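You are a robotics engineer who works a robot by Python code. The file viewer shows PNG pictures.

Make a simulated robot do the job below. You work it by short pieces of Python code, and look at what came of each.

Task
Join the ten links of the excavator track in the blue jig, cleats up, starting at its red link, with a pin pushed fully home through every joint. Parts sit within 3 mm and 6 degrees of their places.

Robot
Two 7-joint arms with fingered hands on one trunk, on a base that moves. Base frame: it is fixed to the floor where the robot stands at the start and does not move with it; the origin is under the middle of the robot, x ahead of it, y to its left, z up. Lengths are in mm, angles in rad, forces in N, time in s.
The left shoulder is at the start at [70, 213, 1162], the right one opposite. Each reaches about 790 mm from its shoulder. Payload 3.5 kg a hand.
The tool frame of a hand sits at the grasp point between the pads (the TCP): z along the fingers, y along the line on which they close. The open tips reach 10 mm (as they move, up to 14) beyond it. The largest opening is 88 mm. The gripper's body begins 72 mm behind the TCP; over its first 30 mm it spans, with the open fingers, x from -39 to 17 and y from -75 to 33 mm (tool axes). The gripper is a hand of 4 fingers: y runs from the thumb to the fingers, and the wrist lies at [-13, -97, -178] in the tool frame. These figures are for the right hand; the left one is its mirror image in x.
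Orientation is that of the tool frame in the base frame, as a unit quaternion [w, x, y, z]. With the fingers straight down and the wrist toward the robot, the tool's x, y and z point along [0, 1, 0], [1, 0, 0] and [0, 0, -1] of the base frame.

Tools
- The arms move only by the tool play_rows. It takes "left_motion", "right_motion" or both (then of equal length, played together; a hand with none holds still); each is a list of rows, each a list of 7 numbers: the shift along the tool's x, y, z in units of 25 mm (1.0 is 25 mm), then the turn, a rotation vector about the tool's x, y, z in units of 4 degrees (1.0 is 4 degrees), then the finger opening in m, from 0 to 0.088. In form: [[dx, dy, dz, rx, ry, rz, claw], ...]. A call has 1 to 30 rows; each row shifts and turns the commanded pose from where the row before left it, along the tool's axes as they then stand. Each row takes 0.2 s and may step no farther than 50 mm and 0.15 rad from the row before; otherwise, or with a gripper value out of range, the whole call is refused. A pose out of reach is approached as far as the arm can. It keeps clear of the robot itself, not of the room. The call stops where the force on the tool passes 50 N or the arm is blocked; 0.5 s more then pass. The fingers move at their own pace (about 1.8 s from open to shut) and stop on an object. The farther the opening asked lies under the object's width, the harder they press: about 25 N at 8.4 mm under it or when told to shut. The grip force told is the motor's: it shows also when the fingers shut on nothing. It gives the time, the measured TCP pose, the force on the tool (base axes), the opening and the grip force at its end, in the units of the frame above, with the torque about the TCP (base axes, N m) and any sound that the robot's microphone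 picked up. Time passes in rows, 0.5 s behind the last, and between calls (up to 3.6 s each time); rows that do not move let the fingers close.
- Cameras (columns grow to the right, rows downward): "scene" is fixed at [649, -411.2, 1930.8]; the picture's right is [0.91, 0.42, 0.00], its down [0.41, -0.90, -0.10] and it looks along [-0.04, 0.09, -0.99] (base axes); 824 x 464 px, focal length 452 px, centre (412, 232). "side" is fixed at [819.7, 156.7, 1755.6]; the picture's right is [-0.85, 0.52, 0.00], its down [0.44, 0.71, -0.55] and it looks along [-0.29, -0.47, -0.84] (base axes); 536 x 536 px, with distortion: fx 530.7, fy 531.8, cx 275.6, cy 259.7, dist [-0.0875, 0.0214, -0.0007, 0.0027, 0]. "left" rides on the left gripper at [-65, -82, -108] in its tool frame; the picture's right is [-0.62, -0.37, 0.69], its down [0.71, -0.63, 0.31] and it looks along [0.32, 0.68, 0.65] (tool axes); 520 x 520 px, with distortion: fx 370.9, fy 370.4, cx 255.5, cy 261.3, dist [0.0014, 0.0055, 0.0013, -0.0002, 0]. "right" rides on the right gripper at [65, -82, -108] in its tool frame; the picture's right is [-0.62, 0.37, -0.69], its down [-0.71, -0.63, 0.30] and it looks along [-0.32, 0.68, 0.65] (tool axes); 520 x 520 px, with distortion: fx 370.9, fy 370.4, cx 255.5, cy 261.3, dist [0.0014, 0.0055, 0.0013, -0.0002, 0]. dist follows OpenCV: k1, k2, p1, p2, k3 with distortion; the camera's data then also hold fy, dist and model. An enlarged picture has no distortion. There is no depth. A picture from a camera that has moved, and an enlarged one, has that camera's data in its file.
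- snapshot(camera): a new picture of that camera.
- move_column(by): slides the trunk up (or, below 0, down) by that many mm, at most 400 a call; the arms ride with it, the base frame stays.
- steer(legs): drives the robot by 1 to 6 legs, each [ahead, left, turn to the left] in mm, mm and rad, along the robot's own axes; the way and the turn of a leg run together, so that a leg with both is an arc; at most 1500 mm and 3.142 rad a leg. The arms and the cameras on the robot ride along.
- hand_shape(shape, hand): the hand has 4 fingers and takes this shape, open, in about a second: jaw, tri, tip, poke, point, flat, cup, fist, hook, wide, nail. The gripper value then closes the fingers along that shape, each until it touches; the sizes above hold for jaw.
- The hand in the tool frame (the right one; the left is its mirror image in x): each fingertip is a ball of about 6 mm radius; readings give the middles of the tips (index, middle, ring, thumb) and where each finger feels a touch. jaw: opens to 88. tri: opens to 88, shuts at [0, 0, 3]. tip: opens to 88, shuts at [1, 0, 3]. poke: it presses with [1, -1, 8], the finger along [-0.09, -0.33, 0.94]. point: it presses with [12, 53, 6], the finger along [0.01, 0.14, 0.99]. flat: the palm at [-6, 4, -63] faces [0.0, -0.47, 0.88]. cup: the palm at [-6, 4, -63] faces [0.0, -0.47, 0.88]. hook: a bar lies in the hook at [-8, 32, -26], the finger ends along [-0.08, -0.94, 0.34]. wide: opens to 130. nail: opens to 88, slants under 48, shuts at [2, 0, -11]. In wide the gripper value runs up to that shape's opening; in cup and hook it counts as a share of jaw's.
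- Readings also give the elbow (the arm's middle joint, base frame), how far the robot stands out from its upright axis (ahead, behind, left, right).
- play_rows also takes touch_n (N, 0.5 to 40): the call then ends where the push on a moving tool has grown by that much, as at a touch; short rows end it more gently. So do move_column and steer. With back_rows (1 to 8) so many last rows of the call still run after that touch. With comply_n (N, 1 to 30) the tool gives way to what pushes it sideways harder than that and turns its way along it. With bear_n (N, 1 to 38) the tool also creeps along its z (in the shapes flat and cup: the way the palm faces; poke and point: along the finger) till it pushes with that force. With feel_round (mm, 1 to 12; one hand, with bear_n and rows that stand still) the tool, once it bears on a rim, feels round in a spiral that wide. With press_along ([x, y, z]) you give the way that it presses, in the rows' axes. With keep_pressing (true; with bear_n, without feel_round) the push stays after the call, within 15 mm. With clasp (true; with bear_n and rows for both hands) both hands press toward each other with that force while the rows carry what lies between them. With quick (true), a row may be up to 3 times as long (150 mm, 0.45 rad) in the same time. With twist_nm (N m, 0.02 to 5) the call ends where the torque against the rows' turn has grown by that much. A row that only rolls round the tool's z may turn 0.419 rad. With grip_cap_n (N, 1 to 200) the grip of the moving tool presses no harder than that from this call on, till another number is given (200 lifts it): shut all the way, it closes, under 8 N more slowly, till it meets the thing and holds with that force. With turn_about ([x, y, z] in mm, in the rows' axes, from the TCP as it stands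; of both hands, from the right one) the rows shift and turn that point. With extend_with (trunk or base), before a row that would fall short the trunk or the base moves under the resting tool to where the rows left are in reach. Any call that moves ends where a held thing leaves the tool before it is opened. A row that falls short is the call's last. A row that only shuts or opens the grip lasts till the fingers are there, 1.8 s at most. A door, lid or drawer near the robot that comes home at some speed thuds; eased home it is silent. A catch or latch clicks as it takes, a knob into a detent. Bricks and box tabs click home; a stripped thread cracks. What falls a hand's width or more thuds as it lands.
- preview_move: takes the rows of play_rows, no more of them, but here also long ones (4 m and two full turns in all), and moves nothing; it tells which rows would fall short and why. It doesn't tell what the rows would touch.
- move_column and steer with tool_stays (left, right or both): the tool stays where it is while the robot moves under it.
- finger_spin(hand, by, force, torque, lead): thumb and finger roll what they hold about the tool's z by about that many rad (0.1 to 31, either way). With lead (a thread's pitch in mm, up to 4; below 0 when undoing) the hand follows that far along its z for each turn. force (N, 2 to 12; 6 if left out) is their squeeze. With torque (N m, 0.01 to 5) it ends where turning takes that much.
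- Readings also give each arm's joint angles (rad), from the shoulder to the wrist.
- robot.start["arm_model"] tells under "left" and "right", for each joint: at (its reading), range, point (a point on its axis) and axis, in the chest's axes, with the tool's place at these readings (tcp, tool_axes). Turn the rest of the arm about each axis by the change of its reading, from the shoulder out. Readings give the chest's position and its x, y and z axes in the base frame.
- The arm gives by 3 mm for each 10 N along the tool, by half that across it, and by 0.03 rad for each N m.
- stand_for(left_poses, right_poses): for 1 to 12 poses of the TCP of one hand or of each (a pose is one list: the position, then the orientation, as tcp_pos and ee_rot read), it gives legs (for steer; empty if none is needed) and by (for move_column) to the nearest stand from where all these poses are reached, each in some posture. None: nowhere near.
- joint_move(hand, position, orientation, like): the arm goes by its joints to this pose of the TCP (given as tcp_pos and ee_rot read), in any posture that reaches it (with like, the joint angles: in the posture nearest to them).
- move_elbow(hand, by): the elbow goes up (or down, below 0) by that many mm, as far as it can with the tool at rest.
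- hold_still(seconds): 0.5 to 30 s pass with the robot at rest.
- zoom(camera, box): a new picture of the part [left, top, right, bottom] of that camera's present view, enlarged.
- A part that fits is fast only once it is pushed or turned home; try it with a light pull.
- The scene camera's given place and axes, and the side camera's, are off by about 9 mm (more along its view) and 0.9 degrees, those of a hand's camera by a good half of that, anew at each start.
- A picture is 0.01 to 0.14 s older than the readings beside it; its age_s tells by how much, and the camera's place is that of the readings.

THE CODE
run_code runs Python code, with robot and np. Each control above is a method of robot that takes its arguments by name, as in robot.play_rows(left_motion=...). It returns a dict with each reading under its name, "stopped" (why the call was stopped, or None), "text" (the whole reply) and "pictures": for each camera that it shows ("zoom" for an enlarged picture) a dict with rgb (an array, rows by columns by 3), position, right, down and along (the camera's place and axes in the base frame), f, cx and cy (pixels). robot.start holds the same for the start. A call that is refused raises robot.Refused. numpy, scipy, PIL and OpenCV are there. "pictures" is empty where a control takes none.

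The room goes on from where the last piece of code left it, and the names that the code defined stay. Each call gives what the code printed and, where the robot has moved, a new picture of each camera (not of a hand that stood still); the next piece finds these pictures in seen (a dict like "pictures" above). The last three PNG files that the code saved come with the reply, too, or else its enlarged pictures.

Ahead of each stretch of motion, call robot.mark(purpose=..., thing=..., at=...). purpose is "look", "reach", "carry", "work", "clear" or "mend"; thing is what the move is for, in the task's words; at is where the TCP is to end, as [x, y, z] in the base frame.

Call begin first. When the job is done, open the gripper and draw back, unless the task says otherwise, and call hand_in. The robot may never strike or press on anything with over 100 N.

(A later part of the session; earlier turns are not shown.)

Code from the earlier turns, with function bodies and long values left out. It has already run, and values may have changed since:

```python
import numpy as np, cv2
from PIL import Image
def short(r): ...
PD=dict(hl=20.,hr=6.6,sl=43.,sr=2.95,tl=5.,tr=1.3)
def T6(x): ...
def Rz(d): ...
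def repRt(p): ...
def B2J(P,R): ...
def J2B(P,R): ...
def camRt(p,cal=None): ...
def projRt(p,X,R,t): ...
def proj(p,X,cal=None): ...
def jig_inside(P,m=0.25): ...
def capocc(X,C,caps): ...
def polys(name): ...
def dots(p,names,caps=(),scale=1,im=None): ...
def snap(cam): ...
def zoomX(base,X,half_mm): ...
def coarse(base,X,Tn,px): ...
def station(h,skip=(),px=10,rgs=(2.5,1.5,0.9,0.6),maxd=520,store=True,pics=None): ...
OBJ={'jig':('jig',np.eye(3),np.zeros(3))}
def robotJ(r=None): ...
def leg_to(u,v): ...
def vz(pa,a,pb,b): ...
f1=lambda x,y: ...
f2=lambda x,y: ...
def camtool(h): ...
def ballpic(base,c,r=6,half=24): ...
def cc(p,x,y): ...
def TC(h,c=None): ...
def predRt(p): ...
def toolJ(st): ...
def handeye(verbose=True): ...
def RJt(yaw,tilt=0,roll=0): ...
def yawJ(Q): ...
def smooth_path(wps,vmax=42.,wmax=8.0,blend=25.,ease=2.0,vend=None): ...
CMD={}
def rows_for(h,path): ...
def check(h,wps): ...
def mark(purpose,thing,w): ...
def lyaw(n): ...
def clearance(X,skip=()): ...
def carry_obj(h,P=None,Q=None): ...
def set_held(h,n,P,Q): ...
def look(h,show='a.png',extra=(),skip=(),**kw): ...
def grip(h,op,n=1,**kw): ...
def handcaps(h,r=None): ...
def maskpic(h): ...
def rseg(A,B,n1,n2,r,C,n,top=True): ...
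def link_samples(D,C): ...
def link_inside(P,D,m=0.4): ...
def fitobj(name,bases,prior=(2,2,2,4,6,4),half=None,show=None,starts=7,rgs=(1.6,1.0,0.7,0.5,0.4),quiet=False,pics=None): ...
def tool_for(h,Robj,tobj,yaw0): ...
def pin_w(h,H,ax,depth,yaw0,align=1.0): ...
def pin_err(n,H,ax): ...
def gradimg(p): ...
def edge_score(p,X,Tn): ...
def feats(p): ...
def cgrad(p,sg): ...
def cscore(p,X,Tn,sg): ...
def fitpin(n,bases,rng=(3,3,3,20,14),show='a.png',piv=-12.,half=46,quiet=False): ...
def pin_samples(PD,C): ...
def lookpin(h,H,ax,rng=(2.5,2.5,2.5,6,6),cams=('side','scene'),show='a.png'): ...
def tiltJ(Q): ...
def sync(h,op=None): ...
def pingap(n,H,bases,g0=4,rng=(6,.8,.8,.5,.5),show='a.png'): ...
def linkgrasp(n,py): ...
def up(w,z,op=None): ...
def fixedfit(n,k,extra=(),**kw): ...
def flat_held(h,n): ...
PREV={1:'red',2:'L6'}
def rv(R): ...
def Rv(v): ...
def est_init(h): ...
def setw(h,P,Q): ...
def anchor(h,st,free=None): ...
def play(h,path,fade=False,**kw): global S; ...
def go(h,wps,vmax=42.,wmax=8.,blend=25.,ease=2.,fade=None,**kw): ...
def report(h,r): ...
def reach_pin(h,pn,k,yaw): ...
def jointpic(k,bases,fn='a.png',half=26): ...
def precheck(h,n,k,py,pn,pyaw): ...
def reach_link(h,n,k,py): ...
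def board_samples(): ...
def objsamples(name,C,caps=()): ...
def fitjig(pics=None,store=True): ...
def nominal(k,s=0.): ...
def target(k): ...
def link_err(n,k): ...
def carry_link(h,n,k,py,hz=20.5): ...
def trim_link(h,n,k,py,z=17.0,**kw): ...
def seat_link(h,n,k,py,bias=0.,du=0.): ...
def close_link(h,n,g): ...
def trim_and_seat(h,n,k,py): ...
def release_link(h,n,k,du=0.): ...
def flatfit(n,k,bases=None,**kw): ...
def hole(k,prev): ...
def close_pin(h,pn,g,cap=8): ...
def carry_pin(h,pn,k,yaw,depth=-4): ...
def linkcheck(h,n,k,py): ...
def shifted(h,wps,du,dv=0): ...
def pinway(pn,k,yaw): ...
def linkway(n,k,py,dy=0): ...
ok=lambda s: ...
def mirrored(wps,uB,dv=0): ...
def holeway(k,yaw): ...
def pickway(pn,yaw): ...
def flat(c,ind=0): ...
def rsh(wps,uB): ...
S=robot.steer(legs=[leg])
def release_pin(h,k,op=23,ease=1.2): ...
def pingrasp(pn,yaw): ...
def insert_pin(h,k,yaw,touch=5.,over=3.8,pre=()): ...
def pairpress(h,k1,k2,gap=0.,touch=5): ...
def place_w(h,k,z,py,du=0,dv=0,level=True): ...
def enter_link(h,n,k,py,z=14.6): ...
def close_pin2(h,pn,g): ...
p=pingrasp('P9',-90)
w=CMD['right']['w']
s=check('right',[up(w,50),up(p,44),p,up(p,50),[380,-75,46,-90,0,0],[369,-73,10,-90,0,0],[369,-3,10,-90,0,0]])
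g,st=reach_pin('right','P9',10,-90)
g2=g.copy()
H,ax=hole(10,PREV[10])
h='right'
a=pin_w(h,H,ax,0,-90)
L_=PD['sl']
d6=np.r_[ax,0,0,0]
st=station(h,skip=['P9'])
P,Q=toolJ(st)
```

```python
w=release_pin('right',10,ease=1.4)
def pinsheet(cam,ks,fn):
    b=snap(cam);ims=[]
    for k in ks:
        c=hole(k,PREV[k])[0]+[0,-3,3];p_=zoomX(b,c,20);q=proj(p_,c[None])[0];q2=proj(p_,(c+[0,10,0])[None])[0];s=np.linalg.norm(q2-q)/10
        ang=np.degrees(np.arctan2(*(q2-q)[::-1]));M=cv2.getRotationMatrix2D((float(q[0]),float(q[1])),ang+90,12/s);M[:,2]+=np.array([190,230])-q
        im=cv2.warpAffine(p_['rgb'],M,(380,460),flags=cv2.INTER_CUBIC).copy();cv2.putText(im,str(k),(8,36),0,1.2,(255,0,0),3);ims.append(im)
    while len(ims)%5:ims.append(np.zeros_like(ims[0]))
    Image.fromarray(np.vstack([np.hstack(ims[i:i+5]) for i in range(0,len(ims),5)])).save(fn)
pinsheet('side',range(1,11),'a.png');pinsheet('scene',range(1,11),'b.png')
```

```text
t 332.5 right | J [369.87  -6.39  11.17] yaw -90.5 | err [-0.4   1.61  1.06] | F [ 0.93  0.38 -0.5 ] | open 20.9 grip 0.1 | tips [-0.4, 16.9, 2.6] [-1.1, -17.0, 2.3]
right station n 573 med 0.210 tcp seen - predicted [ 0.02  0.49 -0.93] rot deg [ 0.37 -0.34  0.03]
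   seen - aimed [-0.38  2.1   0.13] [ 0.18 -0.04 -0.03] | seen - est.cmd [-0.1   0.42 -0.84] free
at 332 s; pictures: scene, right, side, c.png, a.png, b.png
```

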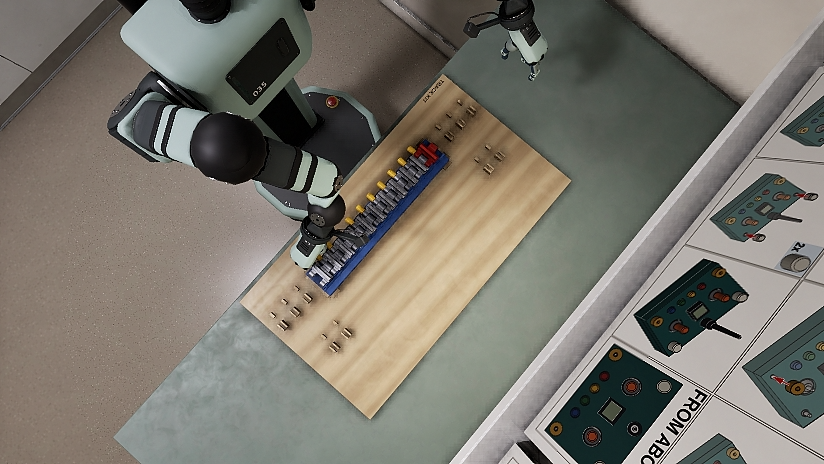

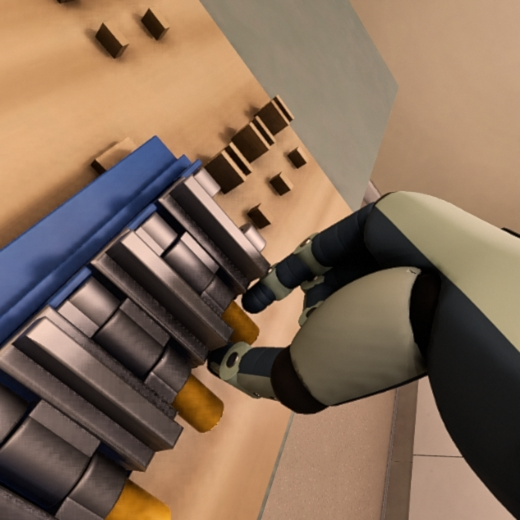

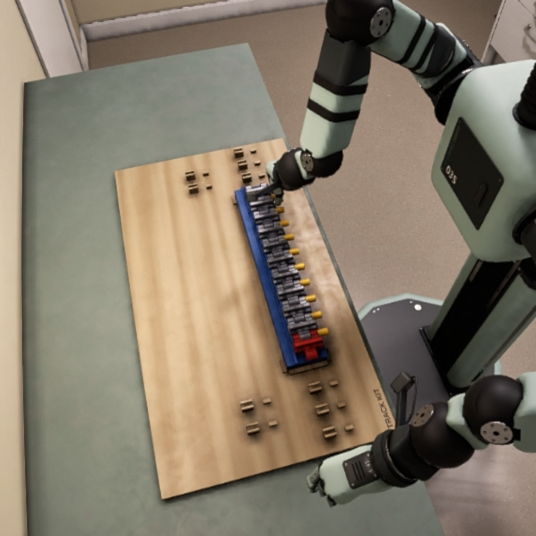

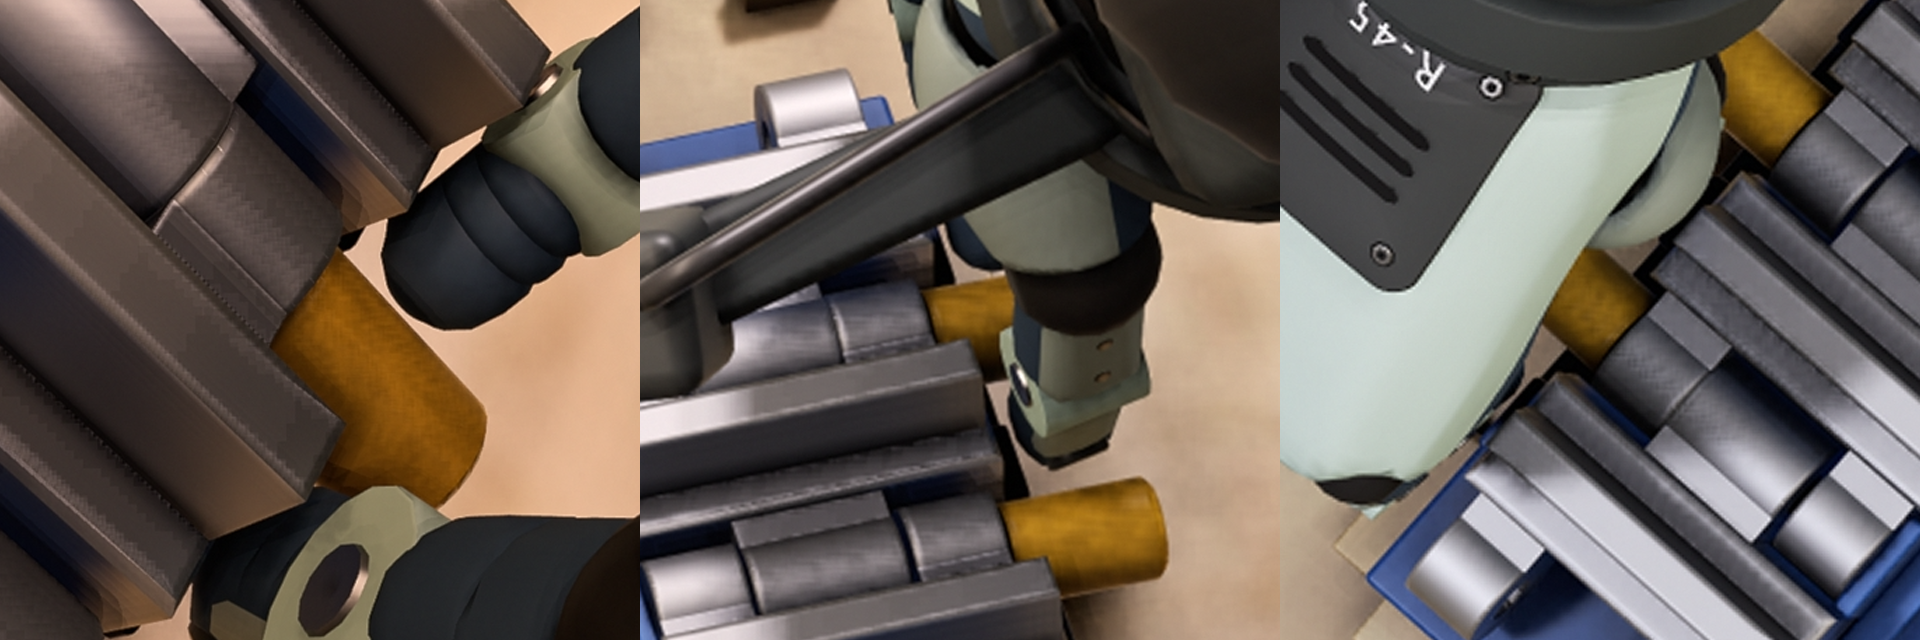

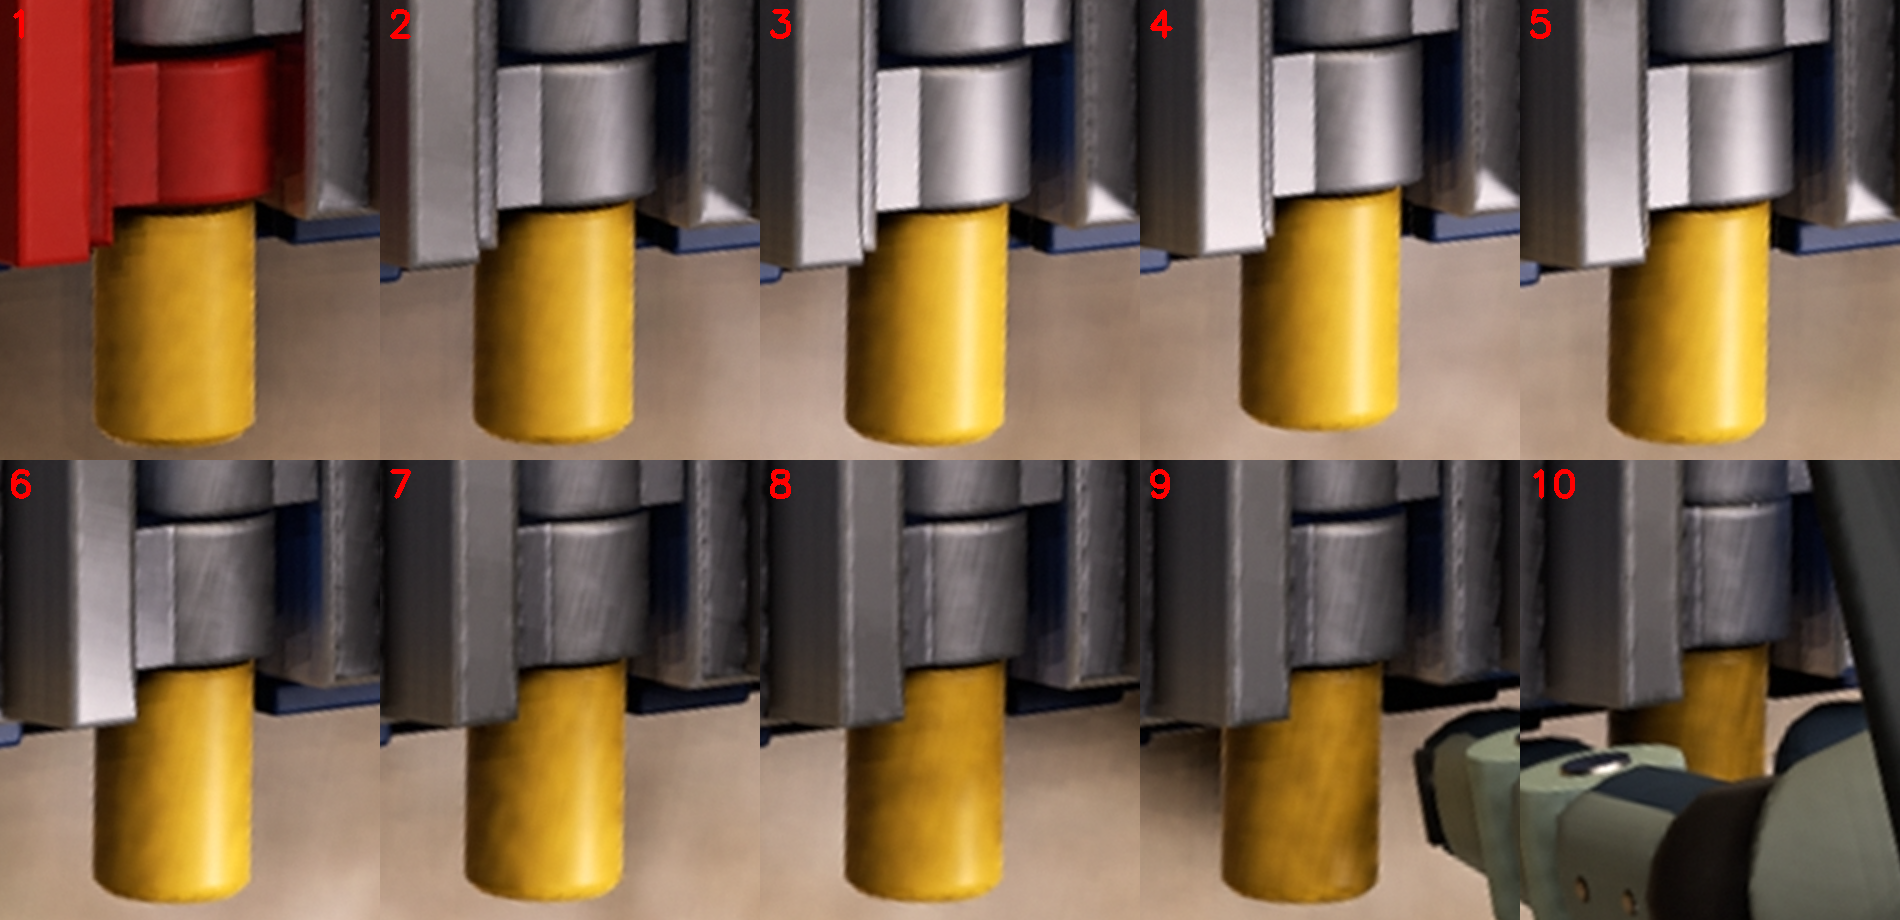

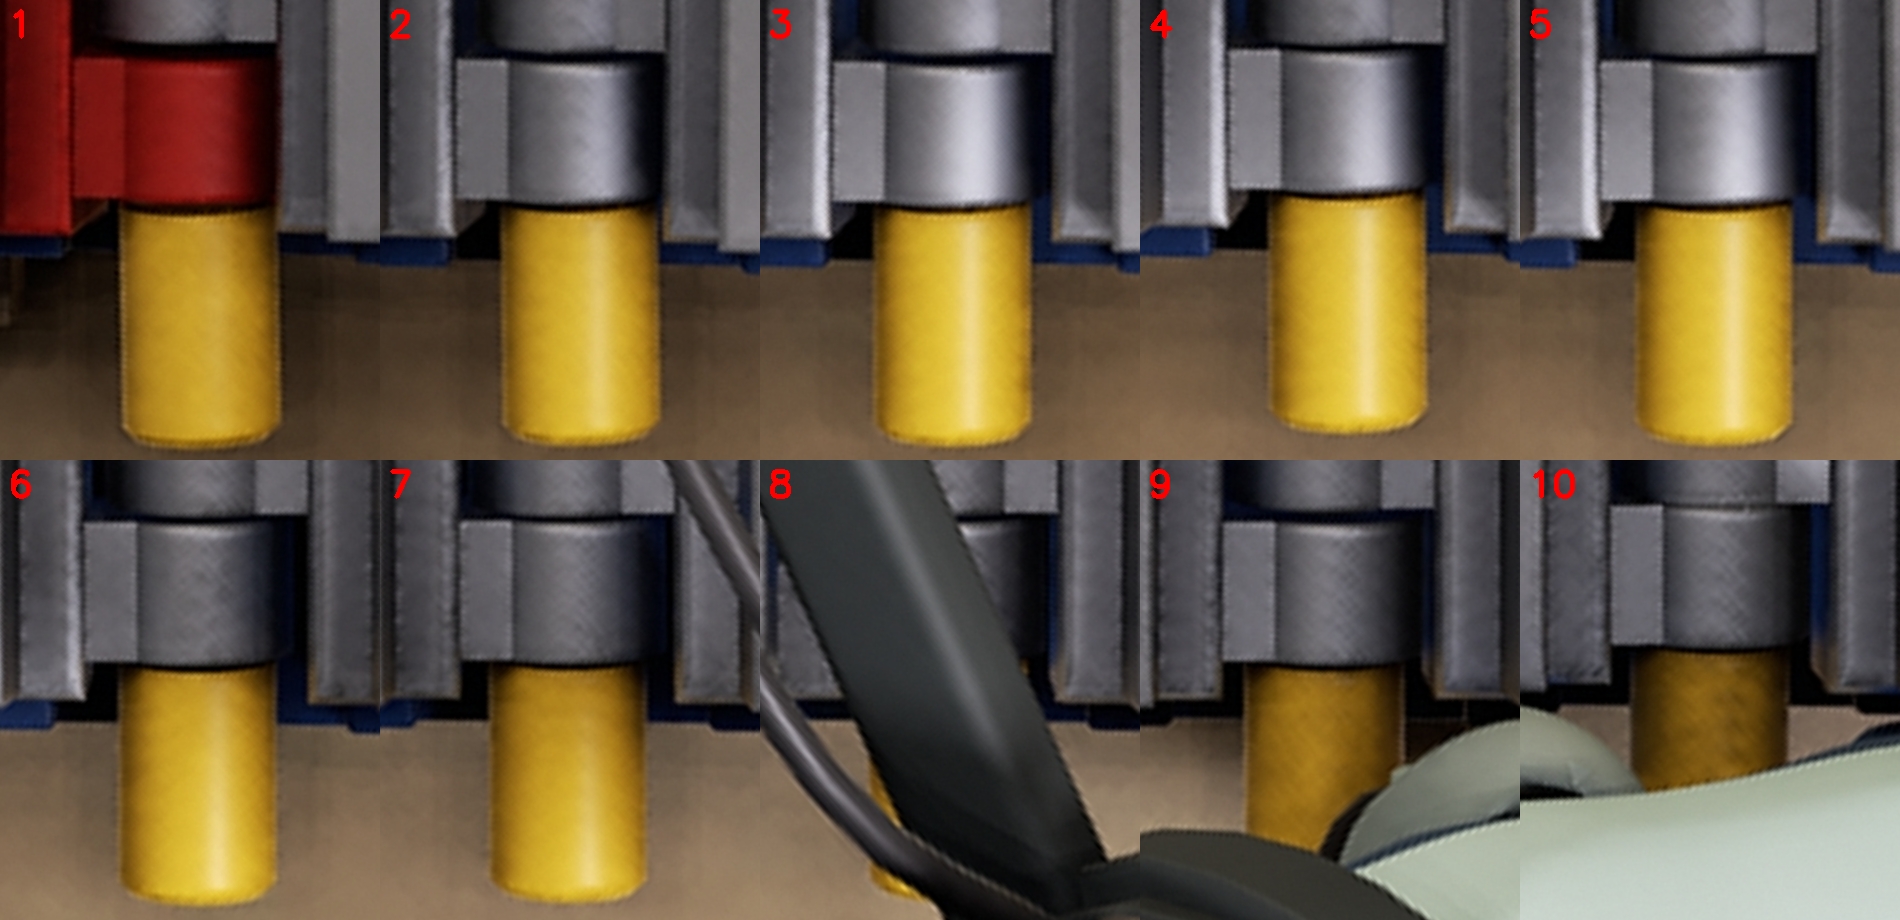

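```python
w=CMD['right']['w'].copy();a=w+[0,-8,5,0,0,0];b=up(a,50,26);b[1]-=6;end=np.array([500,-10,135,-90,0,80.])
s=check('right',[a,b,end]);print(s);assert ok(s)=='.'
mark('clear','pin 10',end)
r=play('right',smooth_path([w,a,b,end],34,8,20,2),fade=True)
fitjig()
names=['red']+[PREV[k] for k in range(2,12)]
for k,n in enumerate(names):
    ty,R,t=OBJ[n];fitobj(n,[snap('side'),snap('scene')],prior=(1,1,1.5,2,3,2),starts=3);link_err(n,k)
pinsheet('side',range(1,11),'a.png');pinsheet('scene',range(1,11),'b.png')
p1=robot.zoom(camera='scene',box=[270,120,470,310])['pictures']['zoom']['rgb'];p2=robot.zoom(camera='side',box=[180,170,390,385])['pictures']['zoom']['rgb']
f=lambda x:cv2.resize(x,(int(x.shape[1]*800/x.shape[0]),800),interpolation=cv2.INTER_CUBIC)
Image.fromarray(np.hstack([f(p1),f(p2)])).save('c.png')
```

```text
every row is in reach
t 335.1 right | J [497.3  -9.5 134. ] yaw -89.9 | err [-2.7  0.5 -1. ] | F [ 0.01 -0.73  0.4 ] | open 77.7 grip 0.0 | tips [0.0, 45.9, 2.3] [-0.7, -47.1, 2.1]
jig: left end [0.13 0.65] right end [0.13 0.12] yaw -0.07 1131
red at [24.57 29.93 -0.25] yaw,pitch,roll [-0.06  0.1   0.54] n [170, 153] scores [0.56 0.56 0.56] sd [0.04 0.04 0.1  0.25 0.21 0.11]
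   link 0 off its place by [-0.18  0.23 -0.25] 
L6 at [60.16 30.56 -0.18] yaw,pitch,roll [-0.03 -0.02 -0.17] n [157, 151] scores [0.6 0.6 0.6] sd [0.04 0.04 0.09 0.22 0.17 0.09]
   link 1 off its place by [-0.91  1.02 -0.18] | knuckle - fork [-0.73  0.77  0.1 ] | aim [-0.05  0.17]
L4 at [96.37 30.55 -0.14] yaw,pitch,roll [-0.53 -0.17 -0.  ] n [160, 156] scores [0.62 0.62 0.62] sd [0.05 0.03 0.1  0.2  0.15 0.08]
   link 2 off its place by [-1.02  1.02 -0.14] | knuckle - fork [-0.11  0.14 -0.02] | aim [-0.23  0.55]
L1 at [132.95  30.48  -0.15] yaw,pitch,roll [ 0.19 -0.12 -0.04] n [158, 154] scores [0.61 0.61 0.61] sd [0.04 0.04 0.08 0.22 0.15 0.08]
   link 3 off its place by [-0.73  1.01 -0.15] | knuckle - fork [ 0.29  0.05 -0.1 ] | aim [-0.25  0.48]
L2 at [169.17  30.44   0.11] yaw,pitch,roll [ 0.26  0.16 -0.06] n [153, 159] scores [0.65 0.65 0.65] sd [0.03 0.03 0.08 0.21 0.17 0.07]
   link 4 off its place by [-0.77  1.02  0.11] | knuckle - fork [-0.04 -0.18  0.28] | aim [-0.18  0.6 ]
L0 at [205.72  30.38  -0.04] yaw,pitch,roll [ 0.25 -0.12 -0.04] n [148, 153] scores [0.6 0.6 0.6] sd [0.04 0.03 0.09 0.21 0.18 0.08]
   link 5 off its place by [-0.56  1.   -0.04] | knuckle - fork [ 0.21 -0.23 -0.14] | aim [-0.2   0.61]
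L3 at [242.56  30.28   0.13] yaw,pitch,roll [ 0.14  0.13 -0.2 ] n [151, 153] scores [0.61 0.6  0.6 ] sd [0.04 0.03 0.09 0.22 0.16 0.08]
   link 6 off its place by [0.01 0.97 0.13] | knuckle - fork [ 0.57 -0.2   0.18] | aim [-0.14  0.6 ]
L5 at [278.63  30.22   0.25] yaw,pitch,roll [ 0.3   0.25 -0.11] n [151, 154] scores [0.62 0.62 0.62] sd [0.04 0.03 0.08 0.19 0.15 0.08]
   link 7 off its place by [-0.2   0.95  0.25] | knuckle - fork [-0.21 -0.21  0.23] | aim [-0.    0.56]
L8 at [314.87  30.03   0.17] yaw,pitch,roll [-0.15  0.25 -0.1 ] n [147, 153] scores [0.62 0.62 0.62] sd [0.04 0.03 0.08 0.2  0.14 0.08]
   link 8 off its place by [-0.27  0.8   0.17] | knuckle - fork [-0.06 -0.24  0.08] | aim [-0.06  0.58]
L7 at [350.65  30.14   0.21] yaw,pitch,roll [ 0.06  0.07 -0.02] n [137, 154] scores [0.59 0.59 0.59] sd [0.05 0.04 0.11 0.23 0.18 0.09]
   link 9 off its place by [-0.8   0.94  0.21] | knuckle - fork [-0.54  0.12  0.14] | aim [-0.08  0.42]
L9 at [386.99  29.44   0.09] yaw,pitch,roll [-0.3   0.16 -0.16] n [142, 161] scores [0.58 0.58 0.58] sd [0.06 0.04 0.1  0.21 0.18 0.09]
   link 10 off its place by [-0.75  0.31  0.09] | knuckle - fork [ 0.05 -0.6  -0.05] | aim [-0.2   0.54]
at 335 s; pictures: scene, right, side, a.png, b.png
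```

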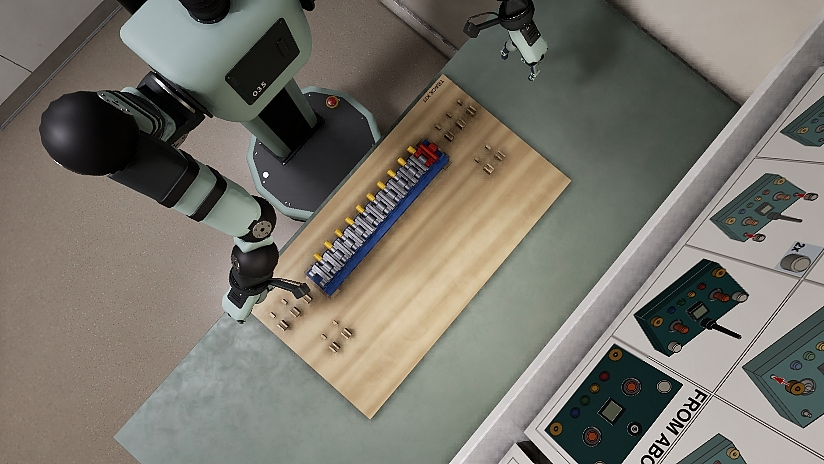

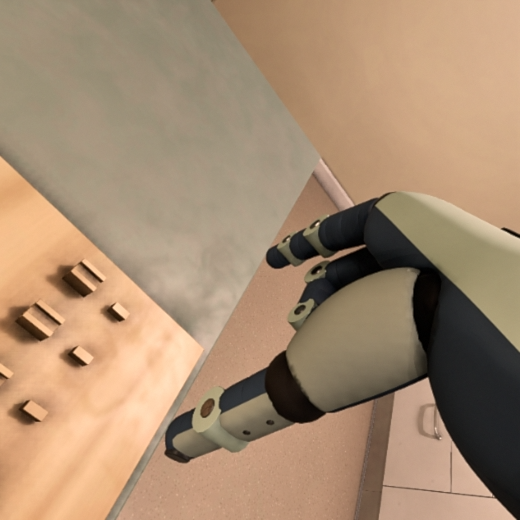

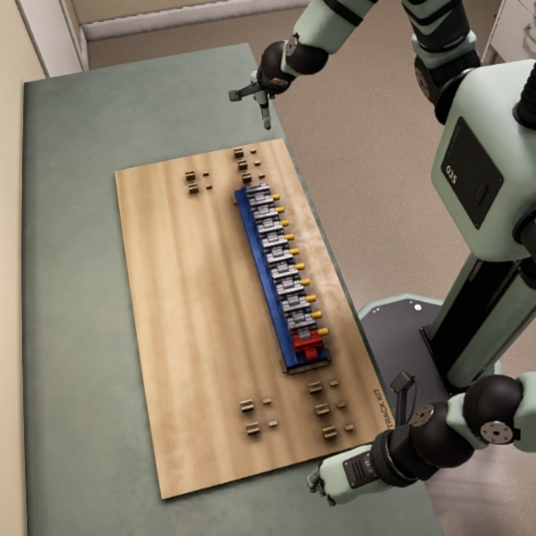

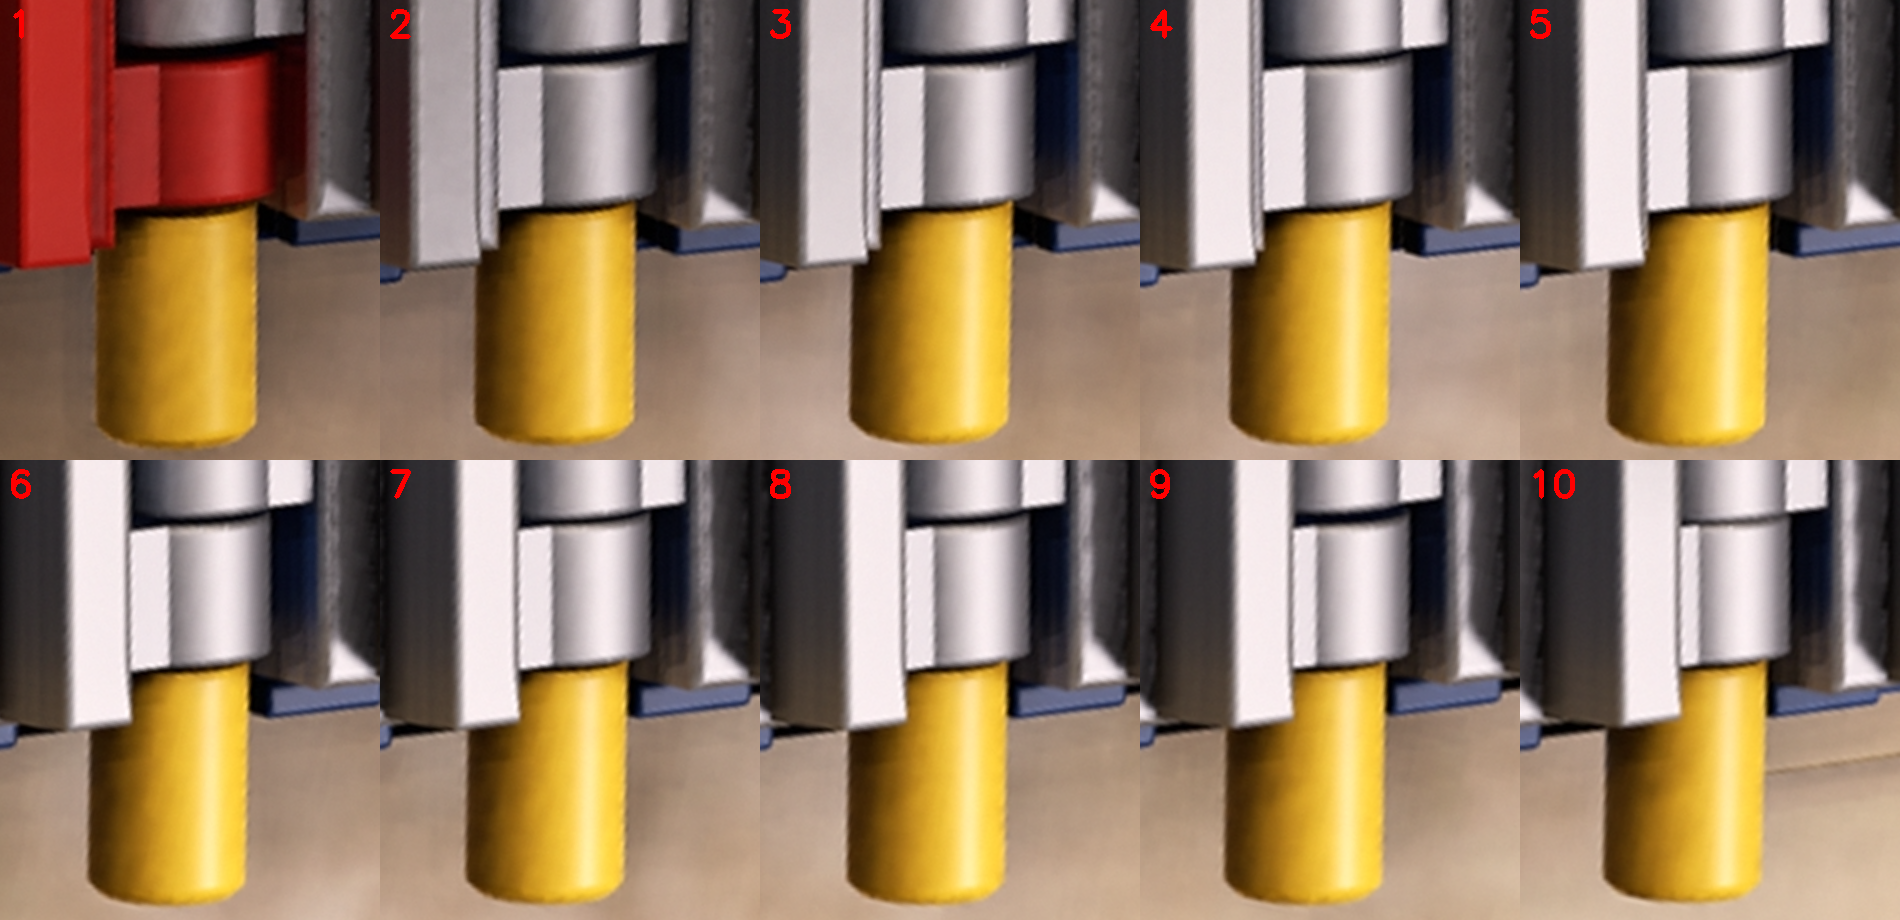

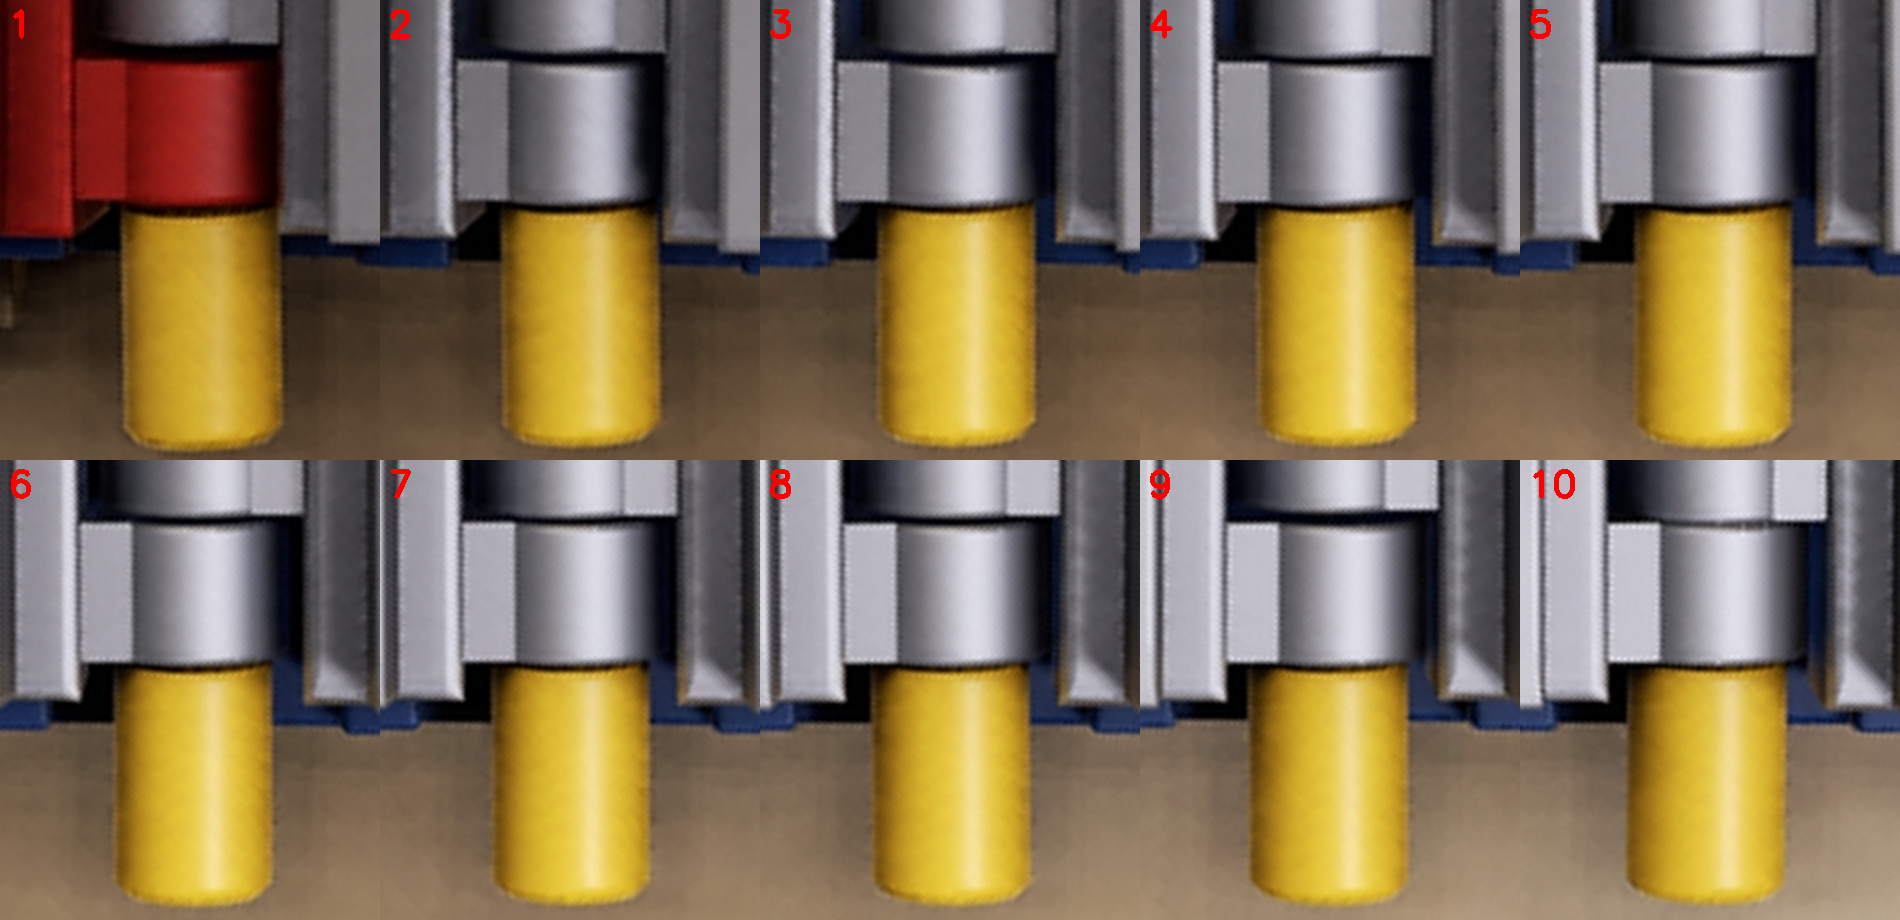

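Request:
hand_in()

```text
Handed in.
```

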